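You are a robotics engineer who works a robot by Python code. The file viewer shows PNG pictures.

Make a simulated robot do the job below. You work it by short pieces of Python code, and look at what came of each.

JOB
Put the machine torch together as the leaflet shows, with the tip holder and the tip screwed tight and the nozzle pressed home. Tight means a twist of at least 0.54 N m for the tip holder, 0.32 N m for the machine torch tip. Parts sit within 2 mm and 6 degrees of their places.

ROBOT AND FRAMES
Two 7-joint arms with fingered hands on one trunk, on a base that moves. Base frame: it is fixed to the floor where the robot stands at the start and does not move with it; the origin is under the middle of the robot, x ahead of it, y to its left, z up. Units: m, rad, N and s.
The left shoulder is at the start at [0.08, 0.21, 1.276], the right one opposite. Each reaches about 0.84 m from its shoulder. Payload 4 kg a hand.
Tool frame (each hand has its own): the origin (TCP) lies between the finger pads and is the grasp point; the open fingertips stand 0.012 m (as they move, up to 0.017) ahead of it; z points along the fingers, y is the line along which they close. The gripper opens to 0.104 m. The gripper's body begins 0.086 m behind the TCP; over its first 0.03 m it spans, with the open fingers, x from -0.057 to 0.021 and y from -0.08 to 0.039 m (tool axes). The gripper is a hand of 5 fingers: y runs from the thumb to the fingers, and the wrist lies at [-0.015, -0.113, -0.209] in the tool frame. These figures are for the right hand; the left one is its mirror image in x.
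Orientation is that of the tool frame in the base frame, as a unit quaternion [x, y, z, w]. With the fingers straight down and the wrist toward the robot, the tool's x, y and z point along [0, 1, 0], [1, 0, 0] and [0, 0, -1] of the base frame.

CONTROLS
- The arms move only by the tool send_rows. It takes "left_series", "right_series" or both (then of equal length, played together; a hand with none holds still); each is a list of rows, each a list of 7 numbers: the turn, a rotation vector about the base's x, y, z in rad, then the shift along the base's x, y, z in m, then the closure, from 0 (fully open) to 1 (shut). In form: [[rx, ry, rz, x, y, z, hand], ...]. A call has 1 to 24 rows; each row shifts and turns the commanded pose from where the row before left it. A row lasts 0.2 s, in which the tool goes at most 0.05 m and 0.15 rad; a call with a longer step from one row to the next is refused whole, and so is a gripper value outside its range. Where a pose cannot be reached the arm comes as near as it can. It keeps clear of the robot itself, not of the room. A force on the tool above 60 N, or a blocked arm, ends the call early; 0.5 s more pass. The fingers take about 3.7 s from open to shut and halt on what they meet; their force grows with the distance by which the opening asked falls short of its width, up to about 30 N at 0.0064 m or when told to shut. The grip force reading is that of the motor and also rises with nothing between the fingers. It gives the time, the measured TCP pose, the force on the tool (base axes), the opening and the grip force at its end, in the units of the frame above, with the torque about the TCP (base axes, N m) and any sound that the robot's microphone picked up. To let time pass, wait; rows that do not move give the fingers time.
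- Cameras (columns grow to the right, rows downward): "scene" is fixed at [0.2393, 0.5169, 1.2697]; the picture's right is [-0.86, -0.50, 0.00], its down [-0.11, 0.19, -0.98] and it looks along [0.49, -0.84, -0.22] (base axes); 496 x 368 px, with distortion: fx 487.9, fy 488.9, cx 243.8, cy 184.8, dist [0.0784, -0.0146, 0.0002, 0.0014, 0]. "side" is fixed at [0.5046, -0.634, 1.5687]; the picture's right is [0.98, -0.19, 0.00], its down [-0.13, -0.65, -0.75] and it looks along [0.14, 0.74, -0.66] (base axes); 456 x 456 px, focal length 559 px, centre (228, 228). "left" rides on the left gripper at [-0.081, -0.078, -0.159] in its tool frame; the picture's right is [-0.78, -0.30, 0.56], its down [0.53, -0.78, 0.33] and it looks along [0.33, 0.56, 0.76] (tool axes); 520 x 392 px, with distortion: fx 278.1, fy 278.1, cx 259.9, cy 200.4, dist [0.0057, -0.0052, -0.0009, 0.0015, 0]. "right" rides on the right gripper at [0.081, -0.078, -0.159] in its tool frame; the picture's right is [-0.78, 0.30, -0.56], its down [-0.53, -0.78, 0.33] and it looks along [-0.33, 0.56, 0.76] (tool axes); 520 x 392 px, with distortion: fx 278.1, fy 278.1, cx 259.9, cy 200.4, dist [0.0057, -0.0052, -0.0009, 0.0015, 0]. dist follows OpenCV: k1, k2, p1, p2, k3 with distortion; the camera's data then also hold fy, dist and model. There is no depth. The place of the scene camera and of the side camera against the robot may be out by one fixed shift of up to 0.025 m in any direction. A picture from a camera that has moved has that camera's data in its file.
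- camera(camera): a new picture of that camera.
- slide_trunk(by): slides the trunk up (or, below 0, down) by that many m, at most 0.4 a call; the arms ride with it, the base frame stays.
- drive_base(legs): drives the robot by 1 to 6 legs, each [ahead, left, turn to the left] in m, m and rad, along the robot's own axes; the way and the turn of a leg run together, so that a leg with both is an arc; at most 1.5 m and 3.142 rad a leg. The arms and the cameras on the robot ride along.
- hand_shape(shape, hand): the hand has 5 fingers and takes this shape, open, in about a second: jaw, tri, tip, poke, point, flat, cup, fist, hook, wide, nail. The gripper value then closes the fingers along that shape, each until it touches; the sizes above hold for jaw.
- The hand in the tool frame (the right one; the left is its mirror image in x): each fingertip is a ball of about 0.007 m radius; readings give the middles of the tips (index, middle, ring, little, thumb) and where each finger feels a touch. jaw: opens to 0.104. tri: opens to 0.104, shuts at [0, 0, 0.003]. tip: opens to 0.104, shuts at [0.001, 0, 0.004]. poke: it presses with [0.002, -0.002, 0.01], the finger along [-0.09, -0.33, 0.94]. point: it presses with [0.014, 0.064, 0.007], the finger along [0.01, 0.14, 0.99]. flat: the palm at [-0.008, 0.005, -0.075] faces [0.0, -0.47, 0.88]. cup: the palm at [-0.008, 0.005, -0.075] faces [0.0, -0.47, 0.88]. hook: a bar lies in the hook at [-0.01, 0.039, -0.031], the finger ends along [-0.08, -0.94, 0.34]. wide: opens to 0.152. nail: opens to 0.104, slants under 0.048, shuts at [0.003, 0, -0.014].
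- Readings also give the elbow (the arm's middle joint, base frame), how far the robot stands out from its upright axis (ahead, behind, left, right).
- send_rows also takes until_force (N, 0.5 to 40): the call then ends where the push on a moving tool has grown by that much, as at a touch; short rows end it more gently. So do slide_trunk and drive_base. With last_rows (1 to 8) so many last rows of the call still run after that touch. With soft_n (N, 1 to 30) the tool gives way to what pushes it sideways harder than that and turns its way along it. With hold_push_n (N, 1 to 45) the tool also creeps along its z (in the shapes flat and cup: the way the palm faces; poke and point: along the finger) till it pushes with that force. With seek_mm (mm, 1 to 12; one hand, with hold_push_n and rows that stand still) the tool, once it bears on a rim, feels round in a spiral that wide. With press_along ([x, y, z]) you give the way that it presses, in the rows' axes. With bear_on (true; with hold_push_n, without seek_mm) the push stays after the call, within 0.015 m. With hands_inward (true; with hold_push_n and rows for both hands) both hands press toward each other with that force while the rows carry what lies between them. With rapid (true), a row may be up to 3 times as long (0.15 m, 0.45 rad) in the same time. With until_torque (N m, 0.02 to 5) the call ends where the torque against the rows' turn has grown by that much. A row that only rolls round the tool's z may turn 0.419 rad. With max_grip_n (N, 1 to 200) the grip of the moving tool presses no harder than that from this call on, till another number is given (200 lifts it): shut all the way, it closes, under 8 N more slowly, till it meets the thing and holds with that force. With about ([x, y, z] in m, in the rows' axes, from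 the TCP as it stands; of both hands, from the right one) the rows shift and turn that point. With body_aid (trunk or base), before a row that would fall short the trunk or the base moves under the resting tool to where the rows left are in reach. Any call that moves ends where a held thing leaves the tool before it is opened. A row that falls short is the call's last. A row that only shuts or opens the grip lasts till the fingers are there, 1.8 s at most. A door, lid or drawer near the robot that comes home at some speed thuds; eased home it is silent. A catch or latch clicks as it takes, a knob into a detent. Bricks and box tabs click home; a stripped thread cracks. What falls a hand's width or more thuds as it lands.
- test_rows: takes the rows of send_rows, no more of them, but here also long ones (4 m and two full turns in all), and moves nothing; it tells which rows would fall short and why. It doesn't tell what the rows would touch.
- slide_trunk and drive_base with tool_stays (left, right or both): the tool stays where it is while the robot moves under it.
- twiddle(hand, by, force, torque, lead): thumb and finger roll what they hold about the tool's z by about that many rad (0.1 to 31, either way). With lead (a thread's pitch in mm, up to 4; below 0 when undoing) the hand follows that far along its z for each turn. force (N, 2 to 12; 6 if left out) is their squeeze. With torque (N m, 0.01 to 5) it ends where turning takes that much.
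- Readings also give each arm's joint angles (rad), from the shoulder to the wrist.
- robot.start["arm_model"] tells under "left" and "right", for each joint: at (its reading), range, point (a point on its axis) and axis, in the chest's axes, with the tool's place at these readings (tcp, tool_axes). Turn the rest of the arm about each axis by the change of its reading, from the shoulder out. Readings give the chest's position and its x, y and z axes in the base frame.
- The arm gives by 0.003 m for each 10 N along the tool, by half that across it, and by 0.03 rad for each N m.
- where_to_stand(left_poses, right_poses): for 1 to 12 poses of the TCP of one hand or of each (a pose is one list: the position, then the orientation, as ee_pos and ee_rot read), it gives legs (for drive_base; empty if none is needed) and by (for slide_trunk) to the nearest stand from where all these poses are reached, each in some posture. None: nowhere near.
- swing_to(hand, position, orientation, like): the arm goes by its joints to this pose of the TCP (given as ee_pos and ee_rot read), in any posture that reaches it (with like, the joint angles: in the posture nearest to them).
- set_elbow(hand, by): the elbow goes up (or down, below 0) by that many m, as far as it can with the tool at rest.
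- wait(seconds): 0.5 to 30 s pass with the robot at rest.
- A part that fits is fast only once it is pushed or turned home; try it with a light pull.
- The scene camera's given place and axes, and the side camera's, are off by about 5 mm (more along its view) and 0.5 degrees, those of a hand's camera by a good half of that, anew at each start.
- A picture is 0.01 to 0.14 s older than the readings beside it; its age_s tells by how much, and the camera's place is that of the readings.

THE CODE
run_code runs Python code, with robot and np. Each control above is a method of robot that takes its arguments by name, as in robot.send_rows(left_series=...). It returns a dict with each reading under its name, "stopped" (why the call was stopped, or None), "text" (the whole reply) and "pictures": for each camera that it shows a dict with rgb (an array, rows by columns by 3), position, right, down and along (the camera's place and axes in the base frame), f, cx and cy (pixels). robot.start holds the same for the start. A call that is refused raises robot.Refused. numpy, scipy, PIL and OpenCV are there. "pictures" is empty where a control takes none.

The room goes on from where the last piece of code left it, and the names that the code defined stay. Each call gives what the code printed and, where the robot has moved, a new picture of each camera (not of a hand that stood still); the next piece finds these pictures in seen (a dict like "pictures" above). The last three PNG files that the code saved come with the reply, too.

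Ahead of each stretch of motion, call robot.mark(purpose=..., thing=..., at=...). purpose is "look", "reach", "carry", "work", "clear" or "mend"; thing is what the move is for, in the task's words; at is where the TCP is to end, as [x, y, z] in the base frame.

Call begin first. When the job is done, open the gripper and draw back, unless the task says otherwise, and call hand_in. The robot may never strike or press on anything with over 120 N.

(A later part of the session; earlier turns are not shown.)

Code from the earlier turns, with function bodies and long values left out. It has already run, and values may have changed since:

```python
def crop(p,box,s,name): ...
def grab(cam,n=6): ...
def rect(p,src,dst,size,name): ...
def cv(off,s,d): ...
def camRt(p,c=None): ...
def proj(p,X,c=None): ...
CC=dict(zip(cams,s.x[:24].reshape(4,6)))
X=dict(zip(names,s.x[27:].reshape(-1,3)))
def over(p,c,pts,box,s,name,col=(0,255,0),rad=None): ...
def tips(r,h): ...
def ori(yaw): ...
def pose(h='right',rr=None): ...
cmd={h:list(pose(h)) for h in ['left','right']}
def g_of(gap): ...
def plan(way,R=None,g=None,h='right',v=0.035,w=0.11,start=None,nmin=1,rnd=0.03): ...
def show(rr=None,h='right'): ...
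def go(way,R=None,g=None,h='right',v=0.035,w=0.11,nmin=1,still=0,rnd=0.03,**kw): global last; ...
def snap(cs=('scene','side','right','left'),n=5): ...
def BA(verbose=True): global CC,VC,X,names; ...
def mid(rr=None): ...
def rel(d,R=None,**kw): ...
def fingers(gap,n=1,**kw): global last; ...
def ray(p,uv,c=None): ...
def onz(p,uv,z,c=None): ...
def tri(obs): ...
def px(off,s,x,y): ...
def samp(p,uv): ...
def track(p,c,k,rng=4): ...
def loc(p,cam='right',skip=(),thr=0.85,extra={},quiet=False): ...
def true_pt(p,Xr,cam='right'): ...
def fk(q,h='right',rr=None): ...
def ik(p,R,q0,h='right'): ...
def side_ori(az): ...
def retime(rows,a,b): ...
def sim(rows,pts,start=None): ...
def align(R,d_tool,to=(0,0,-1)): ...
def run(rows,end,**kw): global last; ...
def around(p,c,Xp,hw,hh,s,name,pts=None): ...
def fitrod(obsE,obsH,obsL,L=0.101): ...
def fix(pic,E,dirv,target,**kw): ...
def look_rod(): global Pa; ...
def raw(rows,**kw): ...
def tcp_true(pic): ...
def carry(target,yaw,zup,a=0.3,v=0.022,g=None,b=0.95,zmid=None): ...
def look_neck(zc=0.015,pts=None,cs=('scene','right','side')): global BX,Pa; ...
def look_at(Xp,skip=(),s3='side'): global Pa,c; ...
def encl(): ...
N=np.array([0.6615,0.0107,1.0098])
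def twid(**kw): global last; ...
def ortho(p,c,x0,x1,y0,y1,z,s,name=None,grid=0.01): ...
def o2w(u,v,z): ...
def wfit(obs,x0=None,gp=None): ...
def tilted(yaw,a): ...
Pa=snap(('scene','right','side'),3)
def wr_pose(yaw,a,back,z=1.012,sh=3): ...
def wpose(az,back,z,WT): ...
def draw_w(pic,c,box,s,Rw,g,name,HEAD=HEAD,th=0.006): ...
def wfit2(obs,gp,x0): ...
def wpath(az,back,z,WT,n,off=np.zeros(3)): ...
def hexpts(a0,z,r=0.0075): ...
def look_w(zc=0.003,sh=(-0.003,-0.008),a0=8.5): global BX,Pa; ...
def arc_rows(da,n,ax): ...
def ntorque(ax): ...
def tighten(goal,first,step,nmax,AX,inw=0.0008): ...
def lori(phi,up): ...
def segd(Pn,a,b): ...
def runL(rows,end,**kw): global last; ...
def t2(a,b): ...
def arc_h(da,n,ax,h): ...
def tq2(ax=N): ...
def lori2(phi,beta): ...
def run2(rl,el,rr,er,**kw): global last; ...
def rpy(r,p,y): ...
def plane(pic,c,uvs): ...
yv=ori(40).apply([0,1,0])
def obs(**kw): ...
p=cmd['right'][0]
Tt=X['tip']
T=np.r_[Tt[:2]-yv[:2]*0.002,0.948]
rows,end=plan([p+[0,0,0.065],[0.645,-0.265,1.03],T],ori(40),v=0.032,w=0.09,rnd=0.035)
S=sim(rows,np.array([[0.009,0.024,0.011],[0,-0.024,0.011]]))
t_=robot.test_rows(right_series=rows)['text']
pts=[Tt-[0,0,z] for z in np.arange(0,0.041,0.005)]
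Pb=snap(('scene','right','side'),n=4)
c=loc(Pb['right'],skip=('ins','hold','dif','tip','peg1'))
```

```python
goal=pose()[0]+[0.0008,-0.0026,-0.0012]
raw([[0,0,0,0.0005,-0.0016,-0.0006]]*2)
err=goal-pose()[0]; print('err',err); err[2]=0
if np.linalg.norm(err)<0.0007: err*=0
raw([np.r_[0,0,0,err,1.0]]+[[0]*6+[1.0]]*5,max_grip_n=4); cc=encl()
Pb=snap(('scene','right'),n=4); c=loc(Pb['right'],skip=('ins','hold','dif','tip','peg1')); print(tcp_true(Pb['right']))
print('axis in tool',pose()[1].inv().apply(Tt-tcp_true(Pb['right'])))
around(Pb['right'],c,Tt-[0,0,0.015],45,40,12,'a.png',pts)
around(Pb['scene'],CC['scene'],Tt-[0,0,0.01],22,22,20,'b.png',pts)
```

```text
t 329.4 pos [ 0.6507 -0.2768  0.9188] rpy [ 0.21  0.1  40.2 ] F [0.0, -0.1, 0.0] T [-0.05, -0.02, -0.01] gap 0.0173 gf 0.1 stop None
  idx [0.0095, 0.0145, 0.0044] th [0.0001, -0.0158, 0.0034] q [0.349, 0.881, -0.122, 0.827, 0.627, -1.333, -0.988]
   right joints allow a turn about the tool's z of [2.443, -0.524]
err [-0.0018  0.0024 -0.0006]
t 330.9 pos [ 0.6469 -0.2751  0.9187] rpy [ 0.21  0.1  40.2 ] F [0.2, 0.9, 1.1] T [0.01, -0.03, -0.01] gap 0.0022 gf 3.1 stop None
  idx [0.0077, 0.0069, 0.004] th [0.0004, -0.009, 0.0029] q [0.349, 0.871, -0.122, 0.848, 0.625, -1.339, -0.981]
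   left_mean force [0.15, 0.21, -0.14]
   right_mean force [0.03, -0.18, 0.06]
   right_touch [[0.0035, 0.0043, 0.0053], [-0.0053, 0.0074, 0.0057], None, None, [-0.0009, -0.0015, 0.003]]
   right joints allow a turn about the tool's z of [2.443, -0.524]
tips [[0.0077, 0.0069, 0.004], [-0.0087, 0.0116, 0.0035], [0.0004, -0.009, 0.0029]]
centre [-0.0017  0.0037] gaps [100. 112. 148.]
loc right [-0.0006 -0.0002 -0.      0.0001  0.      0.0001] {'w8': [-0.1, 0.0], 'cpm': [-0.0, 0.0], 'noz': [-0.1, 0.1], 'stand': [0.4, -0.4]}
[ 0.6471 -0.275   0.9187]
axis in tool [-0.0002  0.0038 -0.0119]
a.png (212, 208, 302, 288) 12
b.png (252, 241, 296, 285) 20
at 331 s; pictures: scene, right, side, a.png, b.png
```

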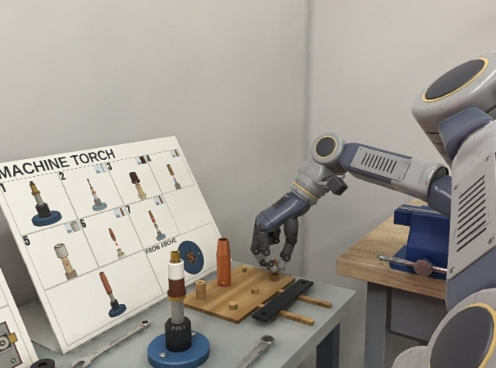

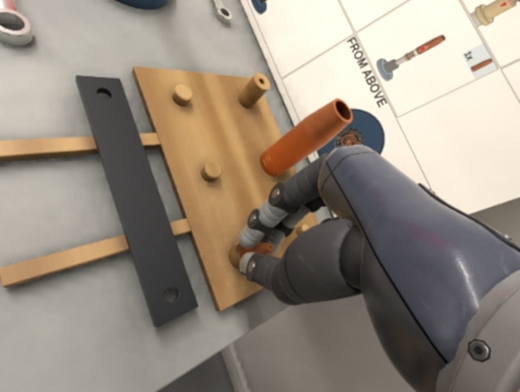

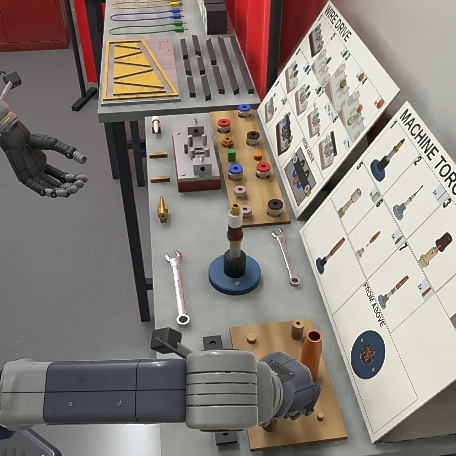

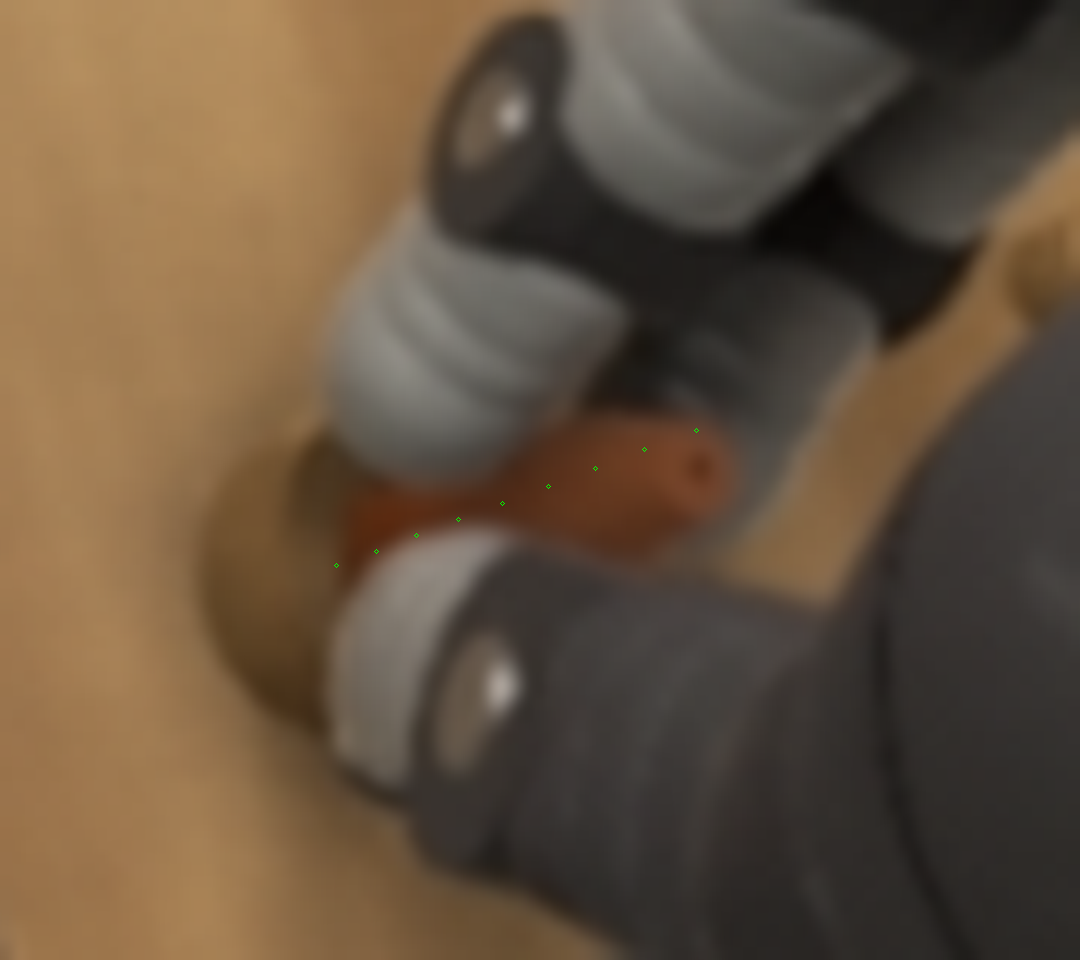

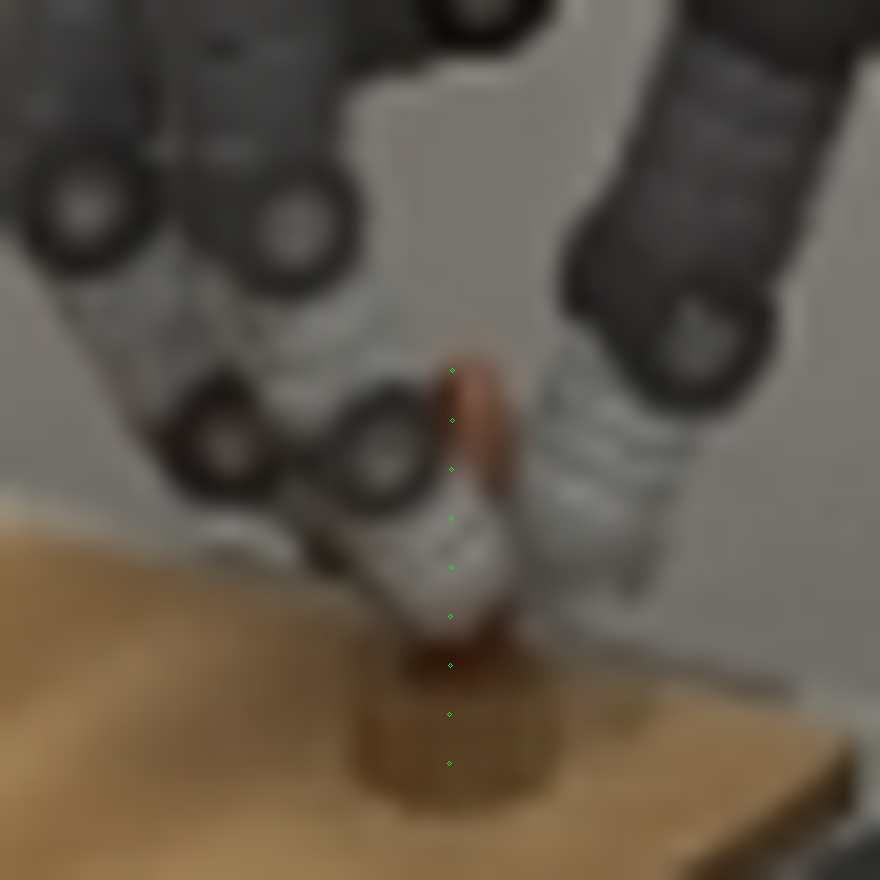

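```python
T=np.r_[N[:2],1.0715]-ori(60).apply([-0.0012,0.0025,0])+[0,-0.001,0]
robot.mark(purpose='carry',thing='machine torch tip',at=[float(T[0]),float(T[1]),1.063])
carry(T,60,1.03,zmid=1.105,v=0.024)
look_neck(0.042,cs=('scene','right','side')); encl()
```

```text
t 336.4 pos [0.6578 0.009  1.0725] rpy [ 0.09 -0.33 60.2 ] F [-0.7, -0.2, 0.2] T [0.01, 0.02, 0.05] gap 0.0022 gf 4.6 stop None
  idx [0.0088, 0.004, 0.0034] th [-0.0008, -0.0076, 0.0032] q [-0.129, 1.211, -0.206, 0.763, 0.644, -1.468, -0.703]
   right_touch [[0.0029, 0.0032, 0.0044], [-0.0061, 0.0059, 0.0052], None, None, [-0.001, -0.0025, 0.0044]]
   right joints allow a turn about the tool's z of [1.745, -0.524]
loc right [ 0.0012  0.001   0.0003 -0.0001  0.0005  0.0001] {'w8': [-0.2, -0.0], 'sm': [0.1, 0.1]}
tcp [0.6577 0.0084 1.0721] cmd [0.6592 0.0081 1.0715]
a.png (190, 207, 300, 297) 11
b.png (146, 207, 202, 275) 15
c.png (209, 167, 261, 227) 16
tips [[0.0088, 0.004, 0.0034], [-0.0095, 0.0103, 0.0035], [-0.0008, -0.0076, 0.0032]]
centre [-0.0022  0.0025] gaps [ 90. 125. 145.]
at 336 s; pictures: scene, right, side, a.png, b.png, c.png
```

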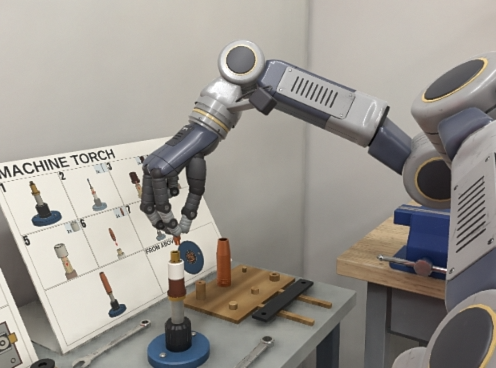

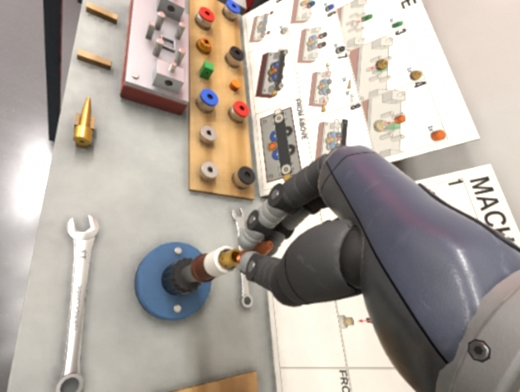

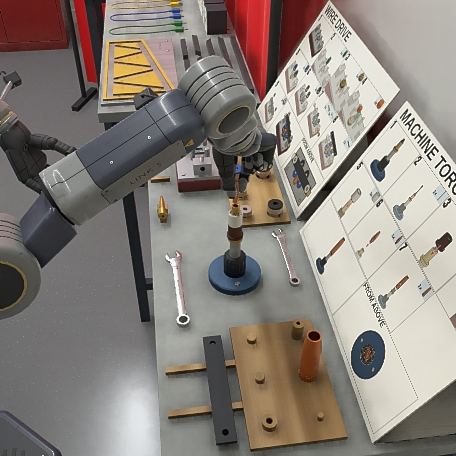

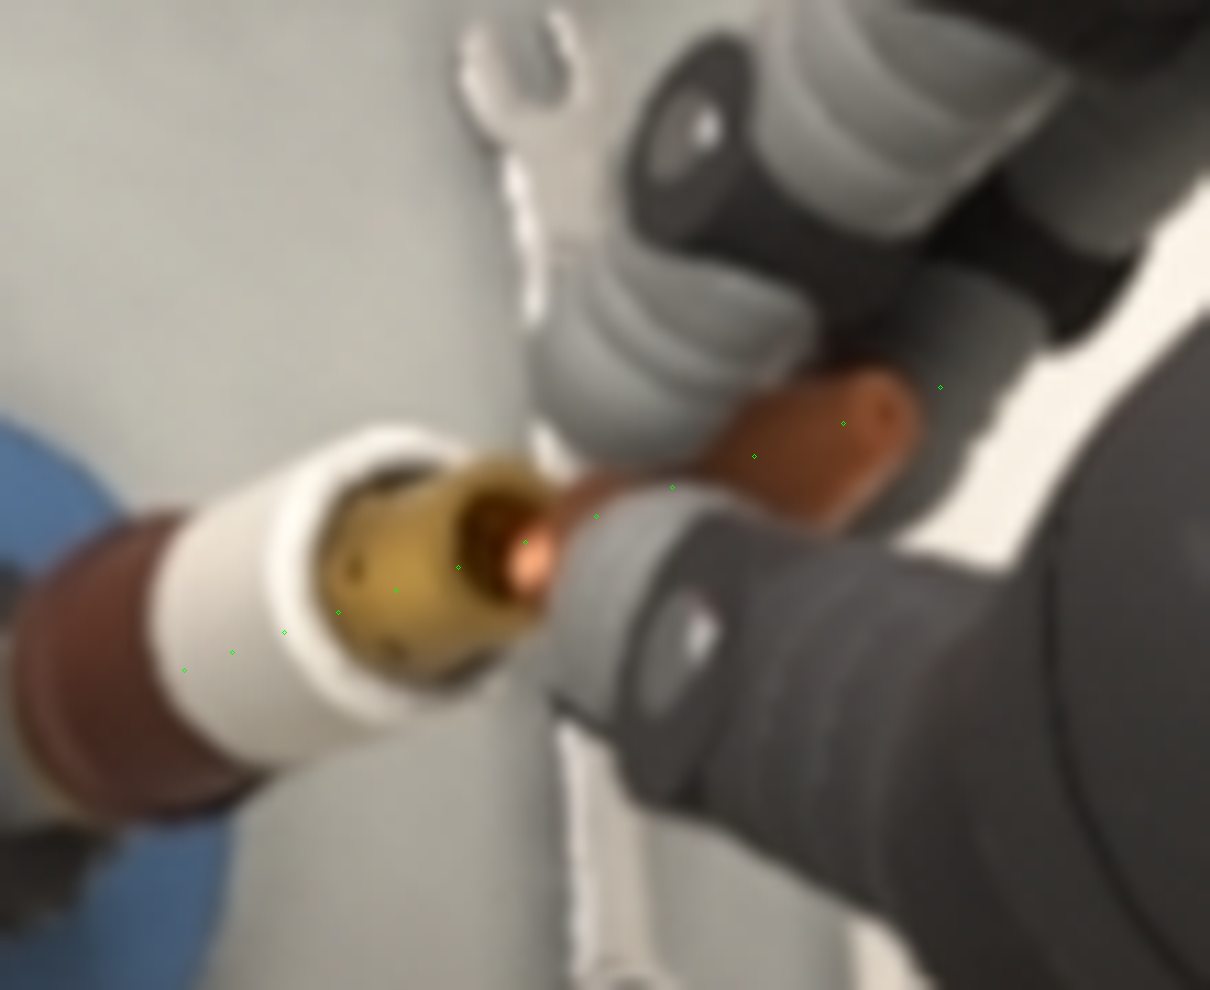

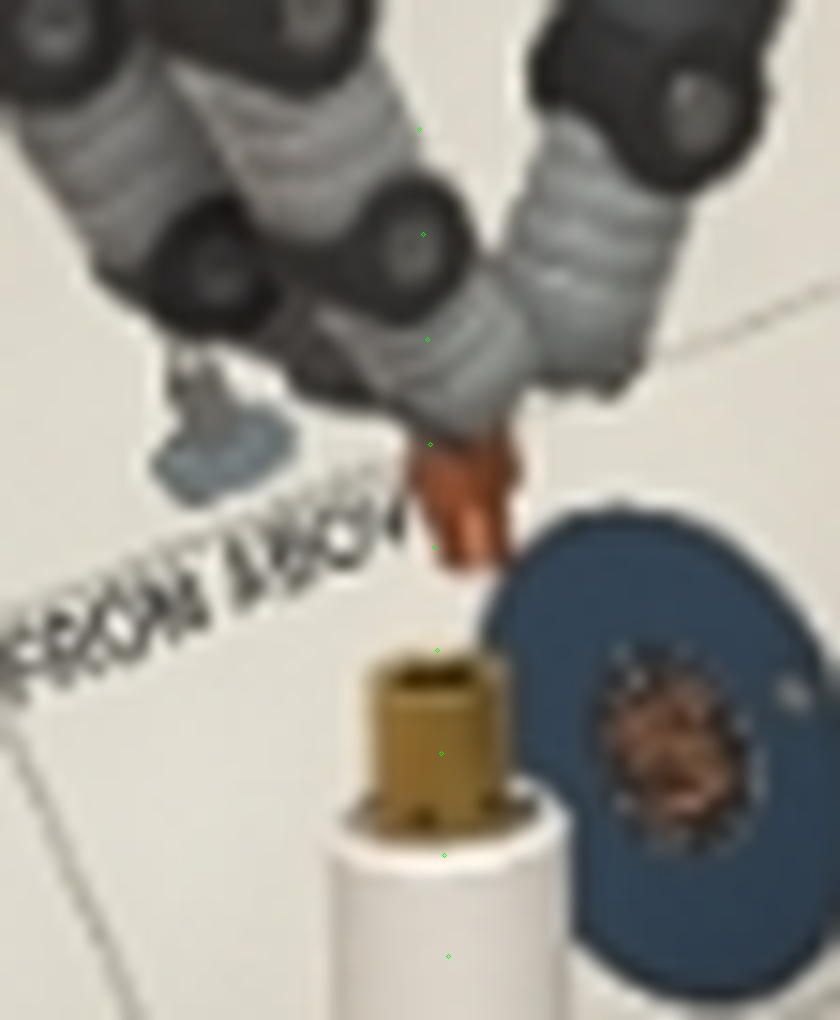

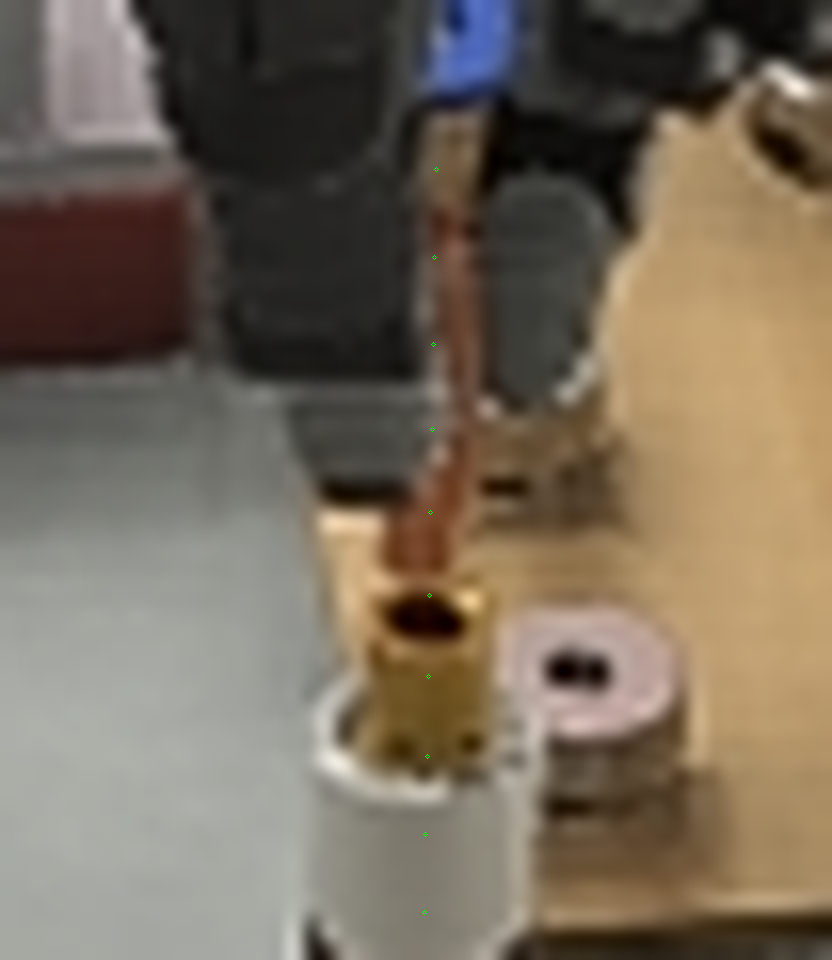

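```python
bot,e=tri(obs(right=(552,560),scene=(478,560),side=(415,552))); print(bot,e)
ht,e=tri(obs(right=(512,545),scene=(437,678),side=(425,617))); print('holder',ht,e, 'offset',bot-ht)
t_,d_=ray(Pa['right'],np.array([px(BX['right'][0][:2],11,884,412)]),Pa['right']['c'])
for L_ in (0.036,0.037,0.038,0.039):
    top=t_+d_[0]*(bot[2]+L_-t_[2])/d_[0,2]; print(L_,top-bot,(proj(Pa['side'],top,CC['side'])+.5-BX['side'][0][:2])*16,(proj(Pa['scene'],[top,bot+(top-bot)*0.2],CC['scene'])+.5-BX['scene'][0][:2])*15)
print(pose()[0][2]+0.012-bot[2])
```

```text
[0.6589 0.008  1.0479] [ 0.17  0.15 -0.13  0.24 -0.38 -0.17]
holder [0.6616 0.0109 1.0373] [-0.23  0.06 -0.06 -0.08  0.32 -0.2 ] offset [-0.0028 -0.0029  0.0106]
0.036 [0.0027 0.0025 0.036 ] [[436.6979 223.0198]] [[422.3233 190.9657]
 [465.4971 489.8221]]
0.037 [0.002  0.0023 0.037 ] [[429.1592 216.489 ]] [[430.0494 181.0451]
 [467.0324 487.8939]]
0.038 [0.0012 0.0021 0.038 ] [[421.6036 209.9434]] [[437.7845 171.1127]
 [468.568  485.9653]]
0.039 [0.0004 0.0019 0.039 ] [[414.0309 203.3831]] [[445.5286 161.1684]
 [470.104  484.0361]]
0.03661685909604895
at 336 s; pictures: none, as the robot has not moved
```

```python
fix(Pa['right'],bot,[0.002,0.0023,0.037],np.r_[ht[:2]-[0.001,0.0003],1.0405],v=0.004)
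look_neck(0.036,cs=('scene','right','side')); encl()
```

```text
shift [ 0.0005  0.0011 -0.0075] turn [ 3.5536 -3.0901  0.    ]
t 337.3 pos [0.6601 0.0078 1.0642] rpy [-0.93 -4.52 60.21] F [-0.6, -0.5, -0.3] T [0.0, 0.03, 0.0] gap 0.0022 gf 4.3 stop None
  idx [0.0088, 0.004, 0.0034] th [-0.0008, -0.0076, 0.0032] q [-0.099, 1.136, -0.216, 0.852, 0.691, -1.414, -0.719]
   right_touch [[0.0023, 0.0034, 0.0046], [-0.0065, 0.0061, 0.0049], None, None, [-0.0007, -0.0027, 0.0048]]
   right joints allow a turn about the tool's z of [1.745, -0.524]
loc right [-0.0023  0.0007  0.     -0.0001 -0.0002  0.0002] {'w8': [-0.1, -0.1], 'sm': [0.1, 0.0]}
tcp [0.66   0.0086 1.0641] cmd [0.6597 0.0093 1.064 ]
a.png (189, 207, 299, 297) 11
b.png (146, 211, 202, 279) 15
c.png (209, 170, 261, 230) 16
tips [[0.0088, 0.004, 0.0034], [-0.0095, 0.0103, 0.0035], [-0.0008, -0.0076, 0.0032]]
centre [-0.0029  0.0022] gaps [ 87. 120. 153.]
at 337 s; pictures: scene, right, side, a.png, b.png, c.png
```

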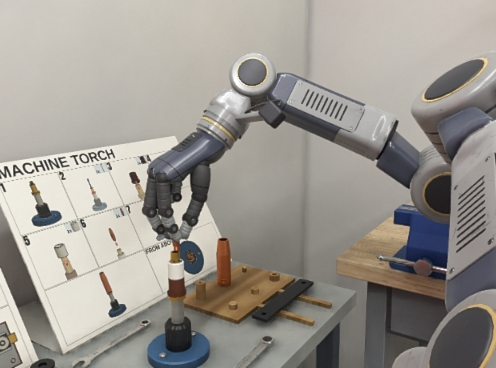

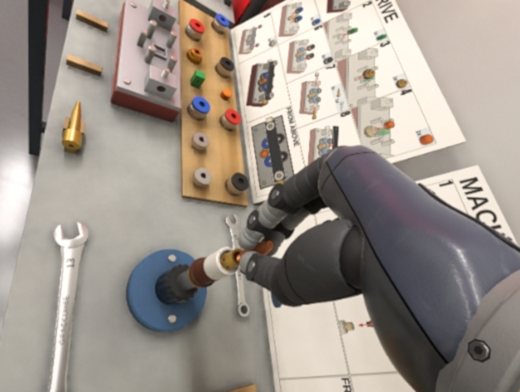

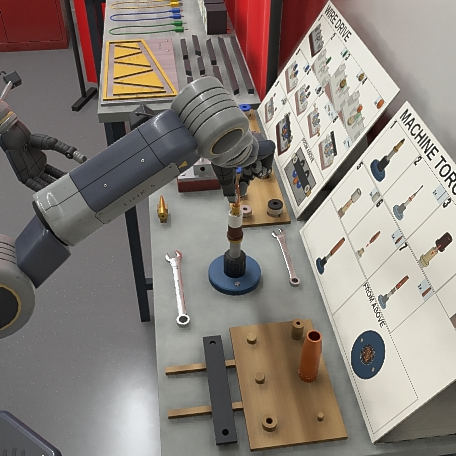

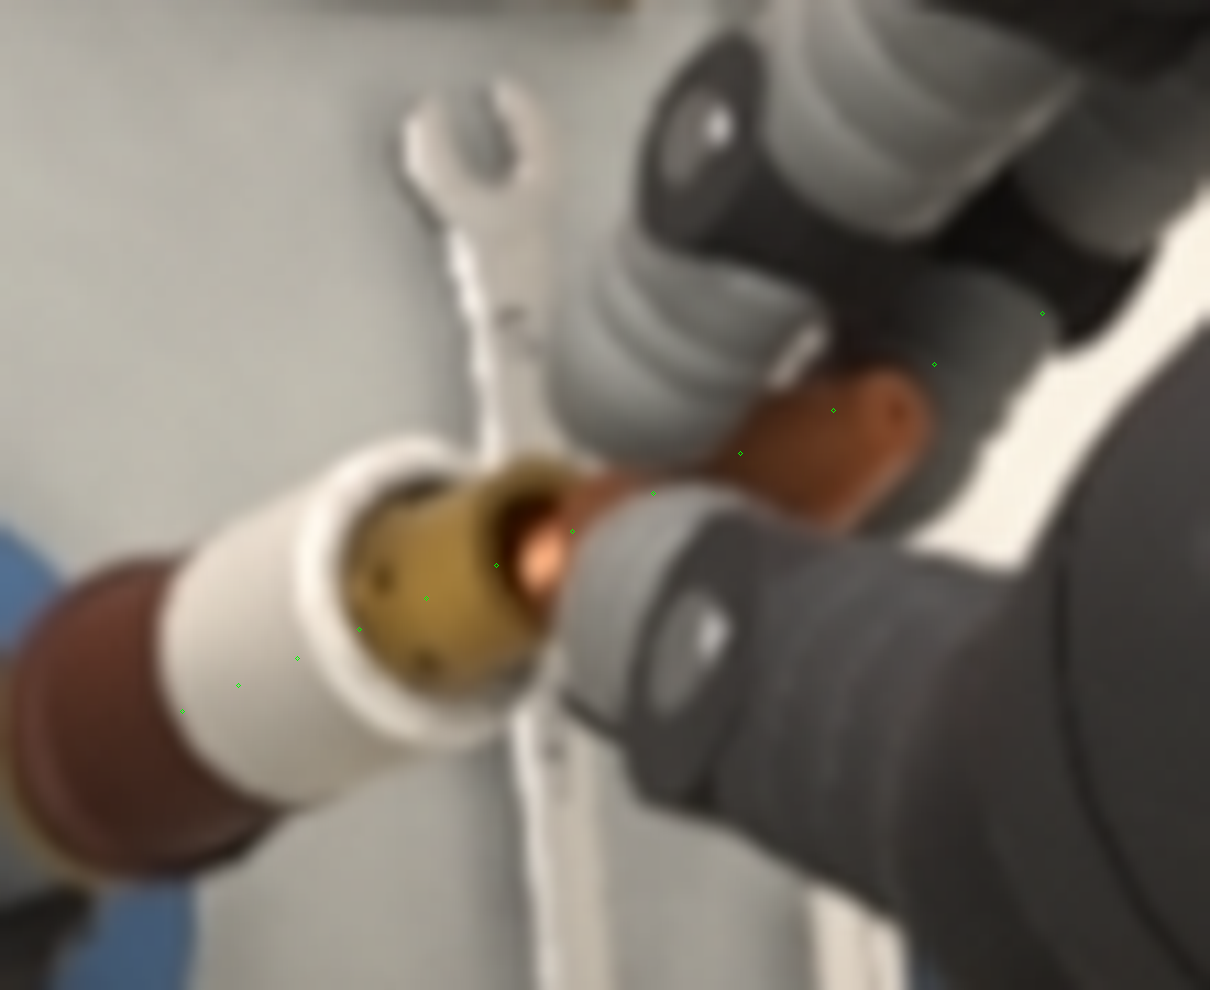

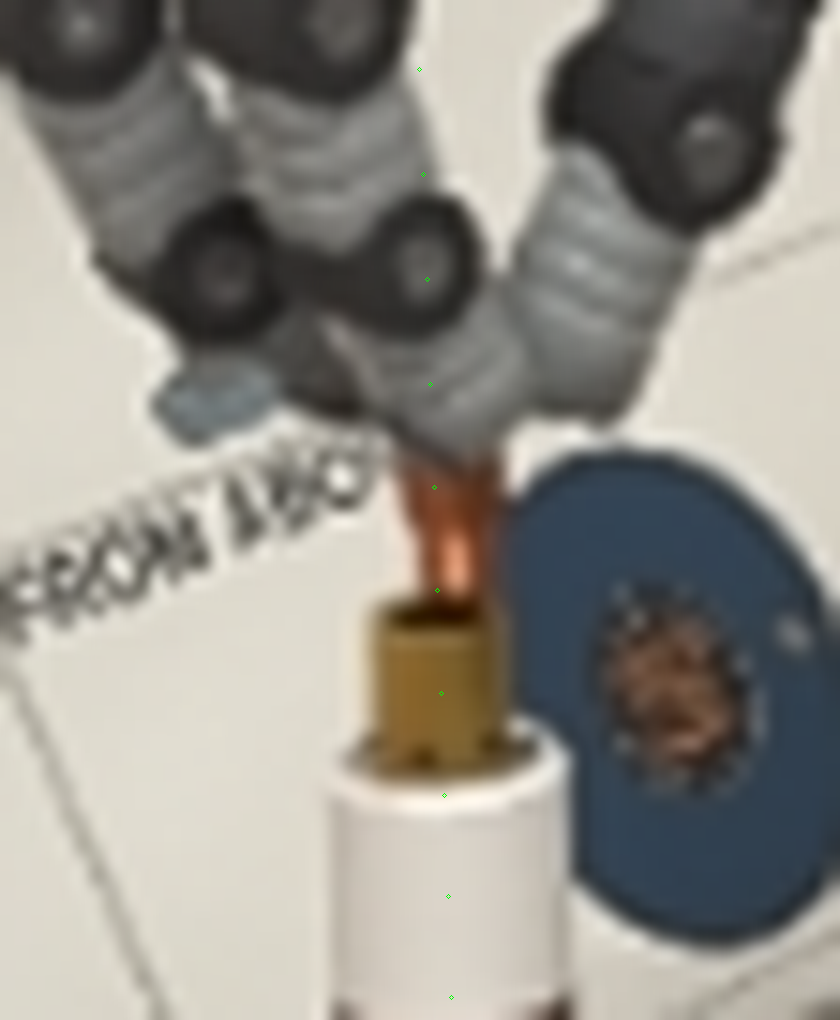

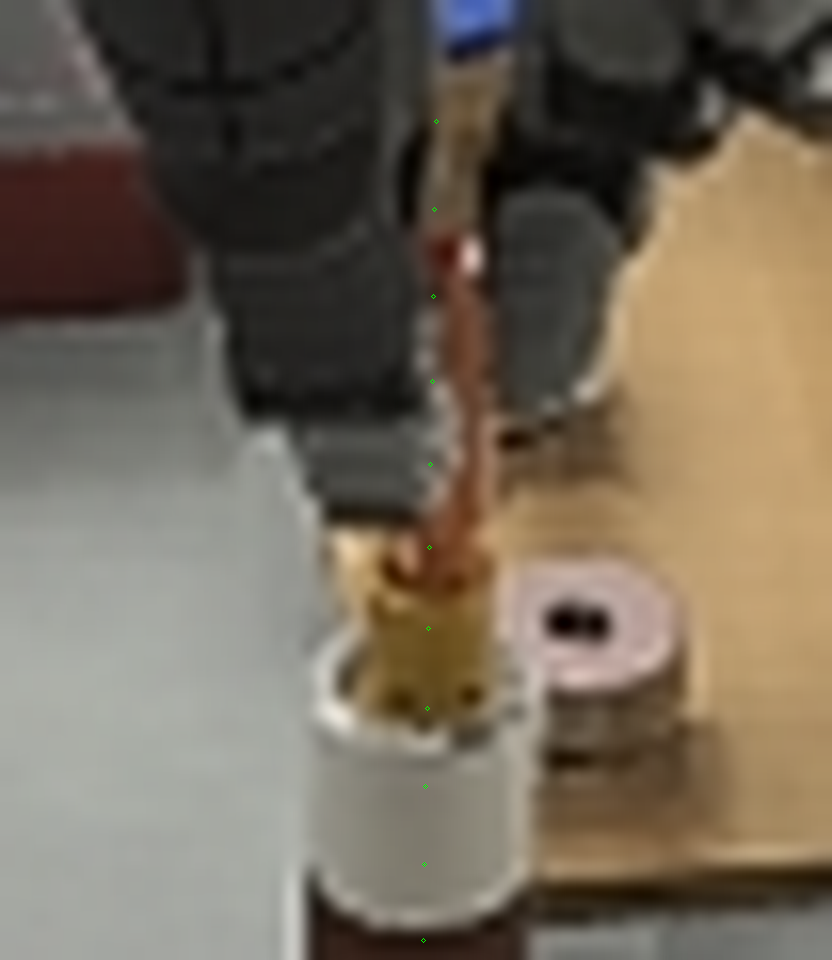

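```python
goal=pose()[0]+[0.0,0.0024,-0.0005]
raw([[0,0,0,0,0.0012,-0.0003]])
print('err',goal-pose()[0])
look_neck(0.036,cs=('scene','right','side'))
```

```text
t 337.8 pos [0.6587 0.01   1.0654] rpy [-0.93 -4.52 60.21] F [-0.1, -0.1, 0.4] T [0.03, -0.01, 0.0] gap 0.0007 gf 3.8 stop None
  idx [0.0087, 0.0049, 0.0032] th [-0.0001, -0.0074, 0.0029] q [-0.103, 1.14, -0.216, 0.845, 0.691, -1.41, -0.719]
   right_touch [[0.0023, 0.0042, 0.0051], [-0.0059, 0.0062, 0.0047], None, None, [-0.0013, -0.0029, 0.0034]]
   right joints allow a turn about the tool's z of [1.745, -0.524]
err [ 0.0014  0.0002 -0.0017]
loc right [ 0.0008 -0.0006  0.0011  0.0003  0.0004  0.    ] {'w8': [-0.1, -0.0], 'sm': [0.1, 0.1]}
tcp [0.6591 0.0094 1.0655] cmd [0.6597 0.0105 1.0637]
a.png (189, 210, 299, 300) 11
b.png (146, 211, 202, 279) 15
c.png (209, 170, 261, 230) 16
at 338 s; pictures: scene, side, a.png, b.png, c.png
```

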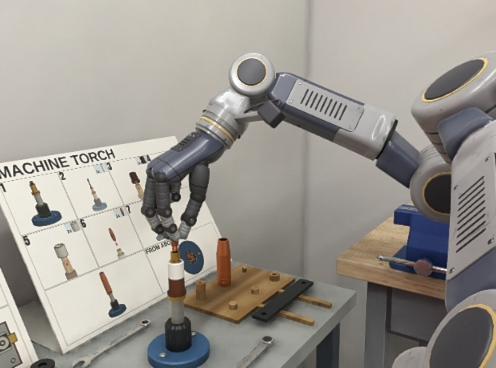

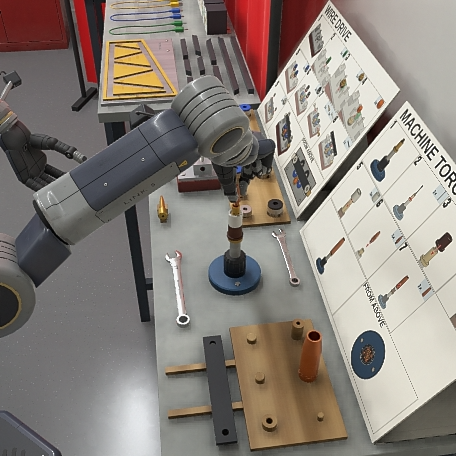

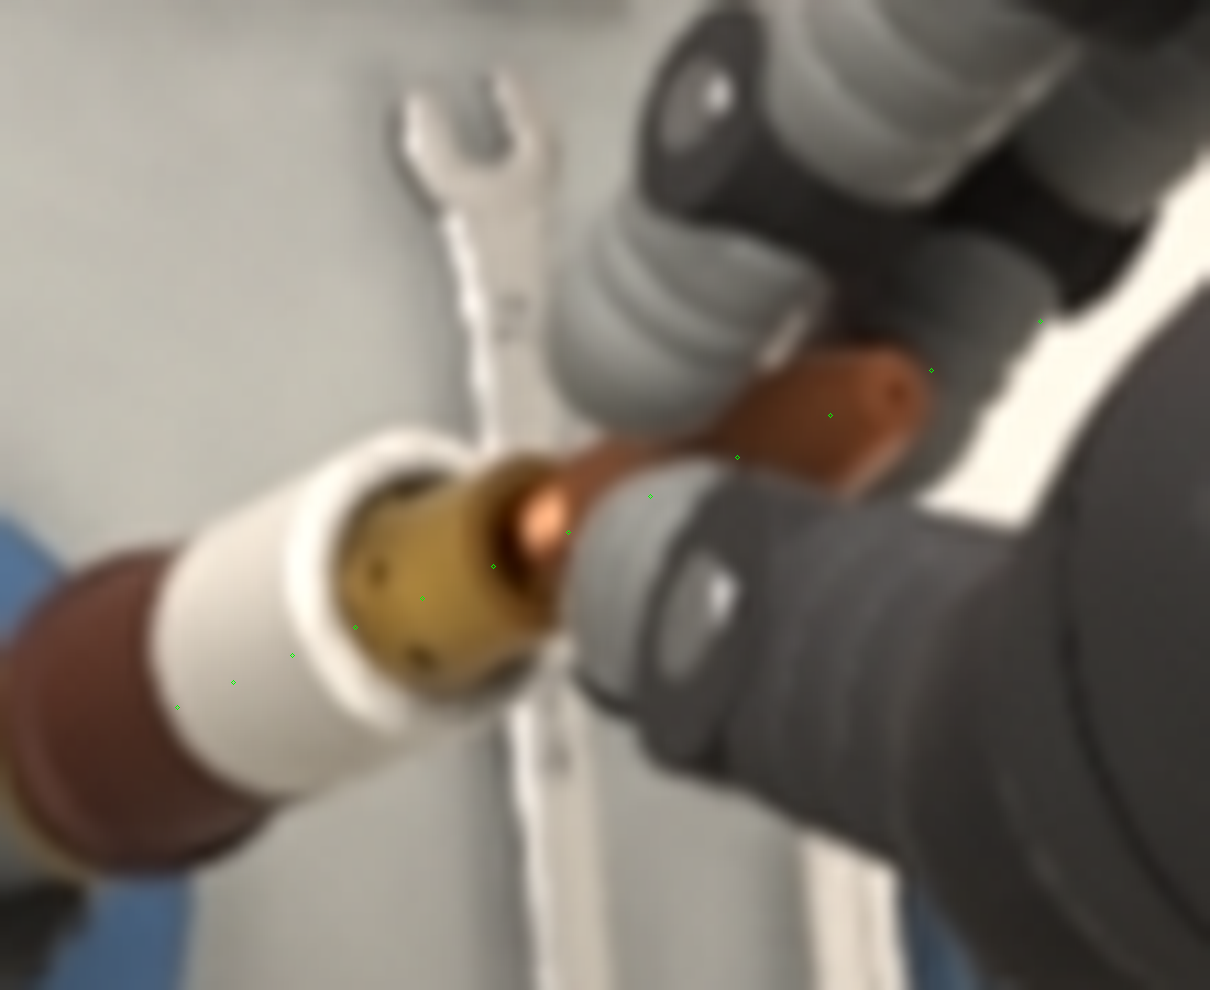

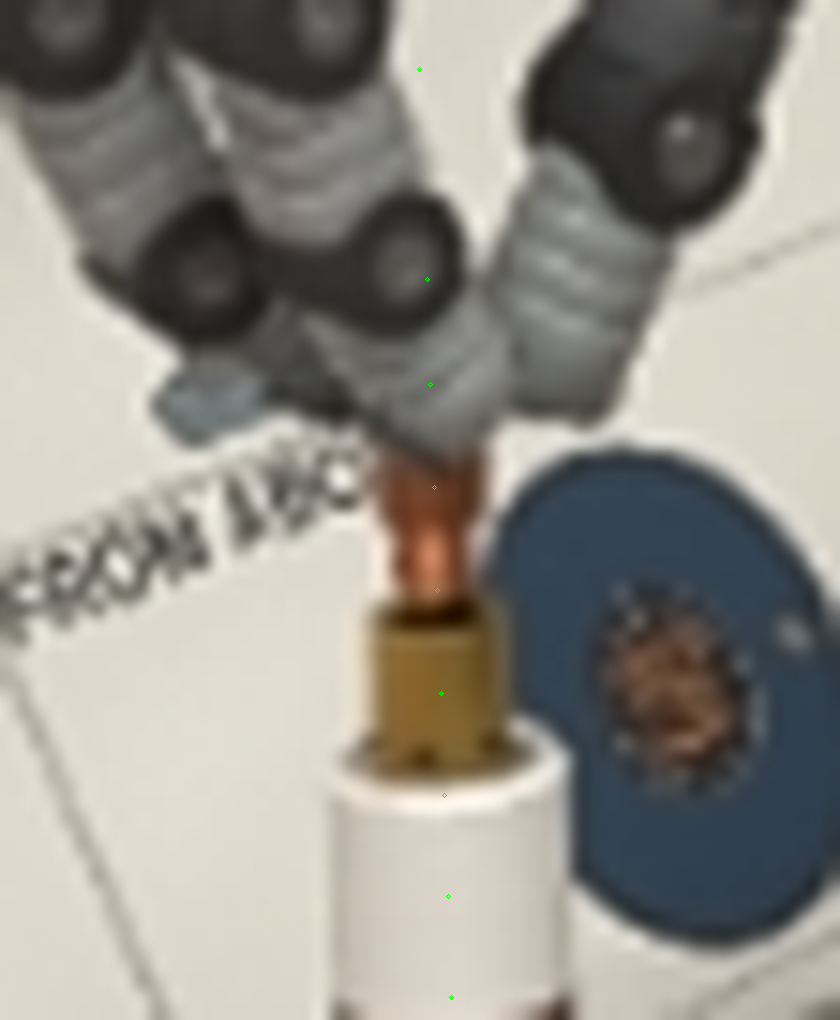

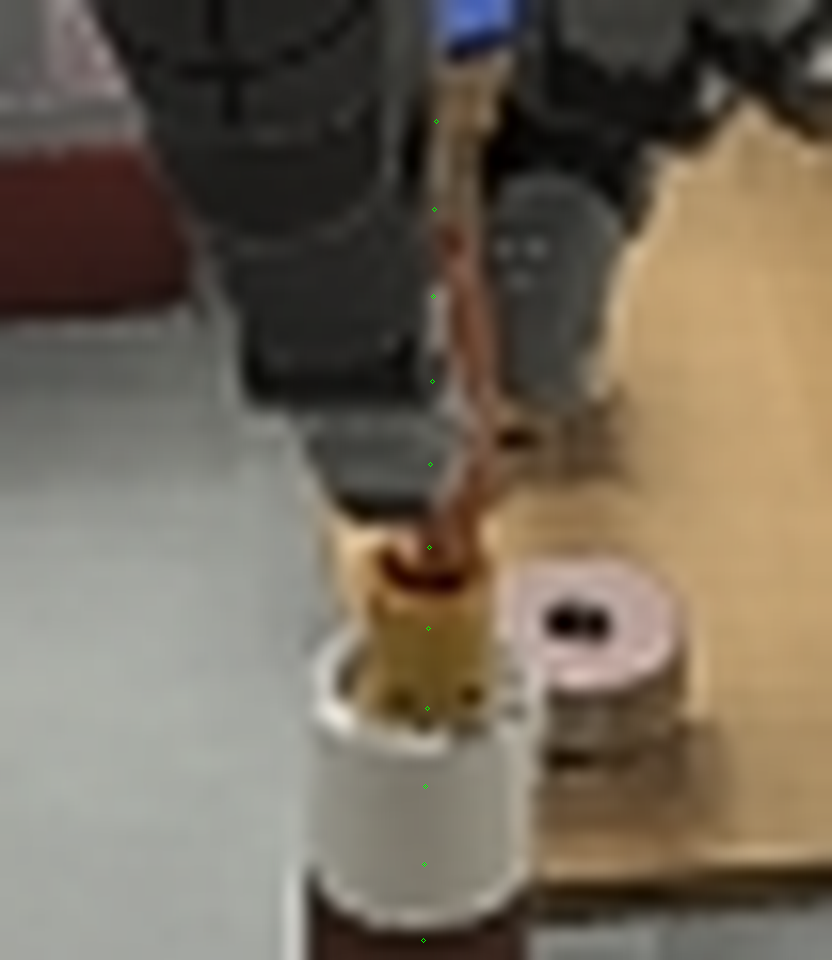

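```python
raw([[0,0,0,0,0,-0.0015]]*2+[[0,0,0,0,0,-0.001]]*8,until_force=2)
look_neck(0.036,cs=('scene','right','left')); encl()
```

```text
t 339.3 pos [0.6589 0.0093 1.0614] rpy [-0.93 -4.52 60.21] F [0.1, -0.5, -0.4] T [0.02, -0.02, 0.0] gap 0.0007 gf 3.7 stop stopped in row 5 (right hand): the force on the tool changed by as much as was asked; the commanded pose now lies on the row's line, as far along as the tool got
  idx [0.0087, 0.0049, 0.0032] th [-0.0001, -0.0074, 0.0029] q [-0.105, 1.134, -0.216, 0.845, 0.689, -1.405, -0.719]
   right_touch [[0.003, 0.004, 0.0045], [-0.0064, 0.0057, 0.0051], None, None, [-0.0018, -0.003, 0.0043]]
   right joints allow a turn about the tool's z of [1.745, -0.524]
   stopped in row 5 (right hand) the force on the tool changed by as much as was asked; the commanded pose now lies on the row's line, as far along as the tool got
loc right [-0.001   0.0018 -0.0015 -0.0004 -0.0003  0.0003] {'w8': [-0.2, 0.1], 'sm': [0.1, -0.1]}
tcp [0.6584 0.01   1.0609] cmd [0.6589 0.0093 1.0614]
a.png (191, 210, 301, 300) 11
b.png (146, 211, 202, 279) 15
c.png (327, 358, 379, 418) 16
tips [[0.0087, 0.0049, 0.0032], [-0.0095, 0.0103, 0.0035], [-0.0001, -0.0074, 0.0029]]
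centre [-0.0021  0.0024] gaps [ 91. 120. 149.]
at 339 s; pictures: scene, right, side, a.png, b.png, c.png
```

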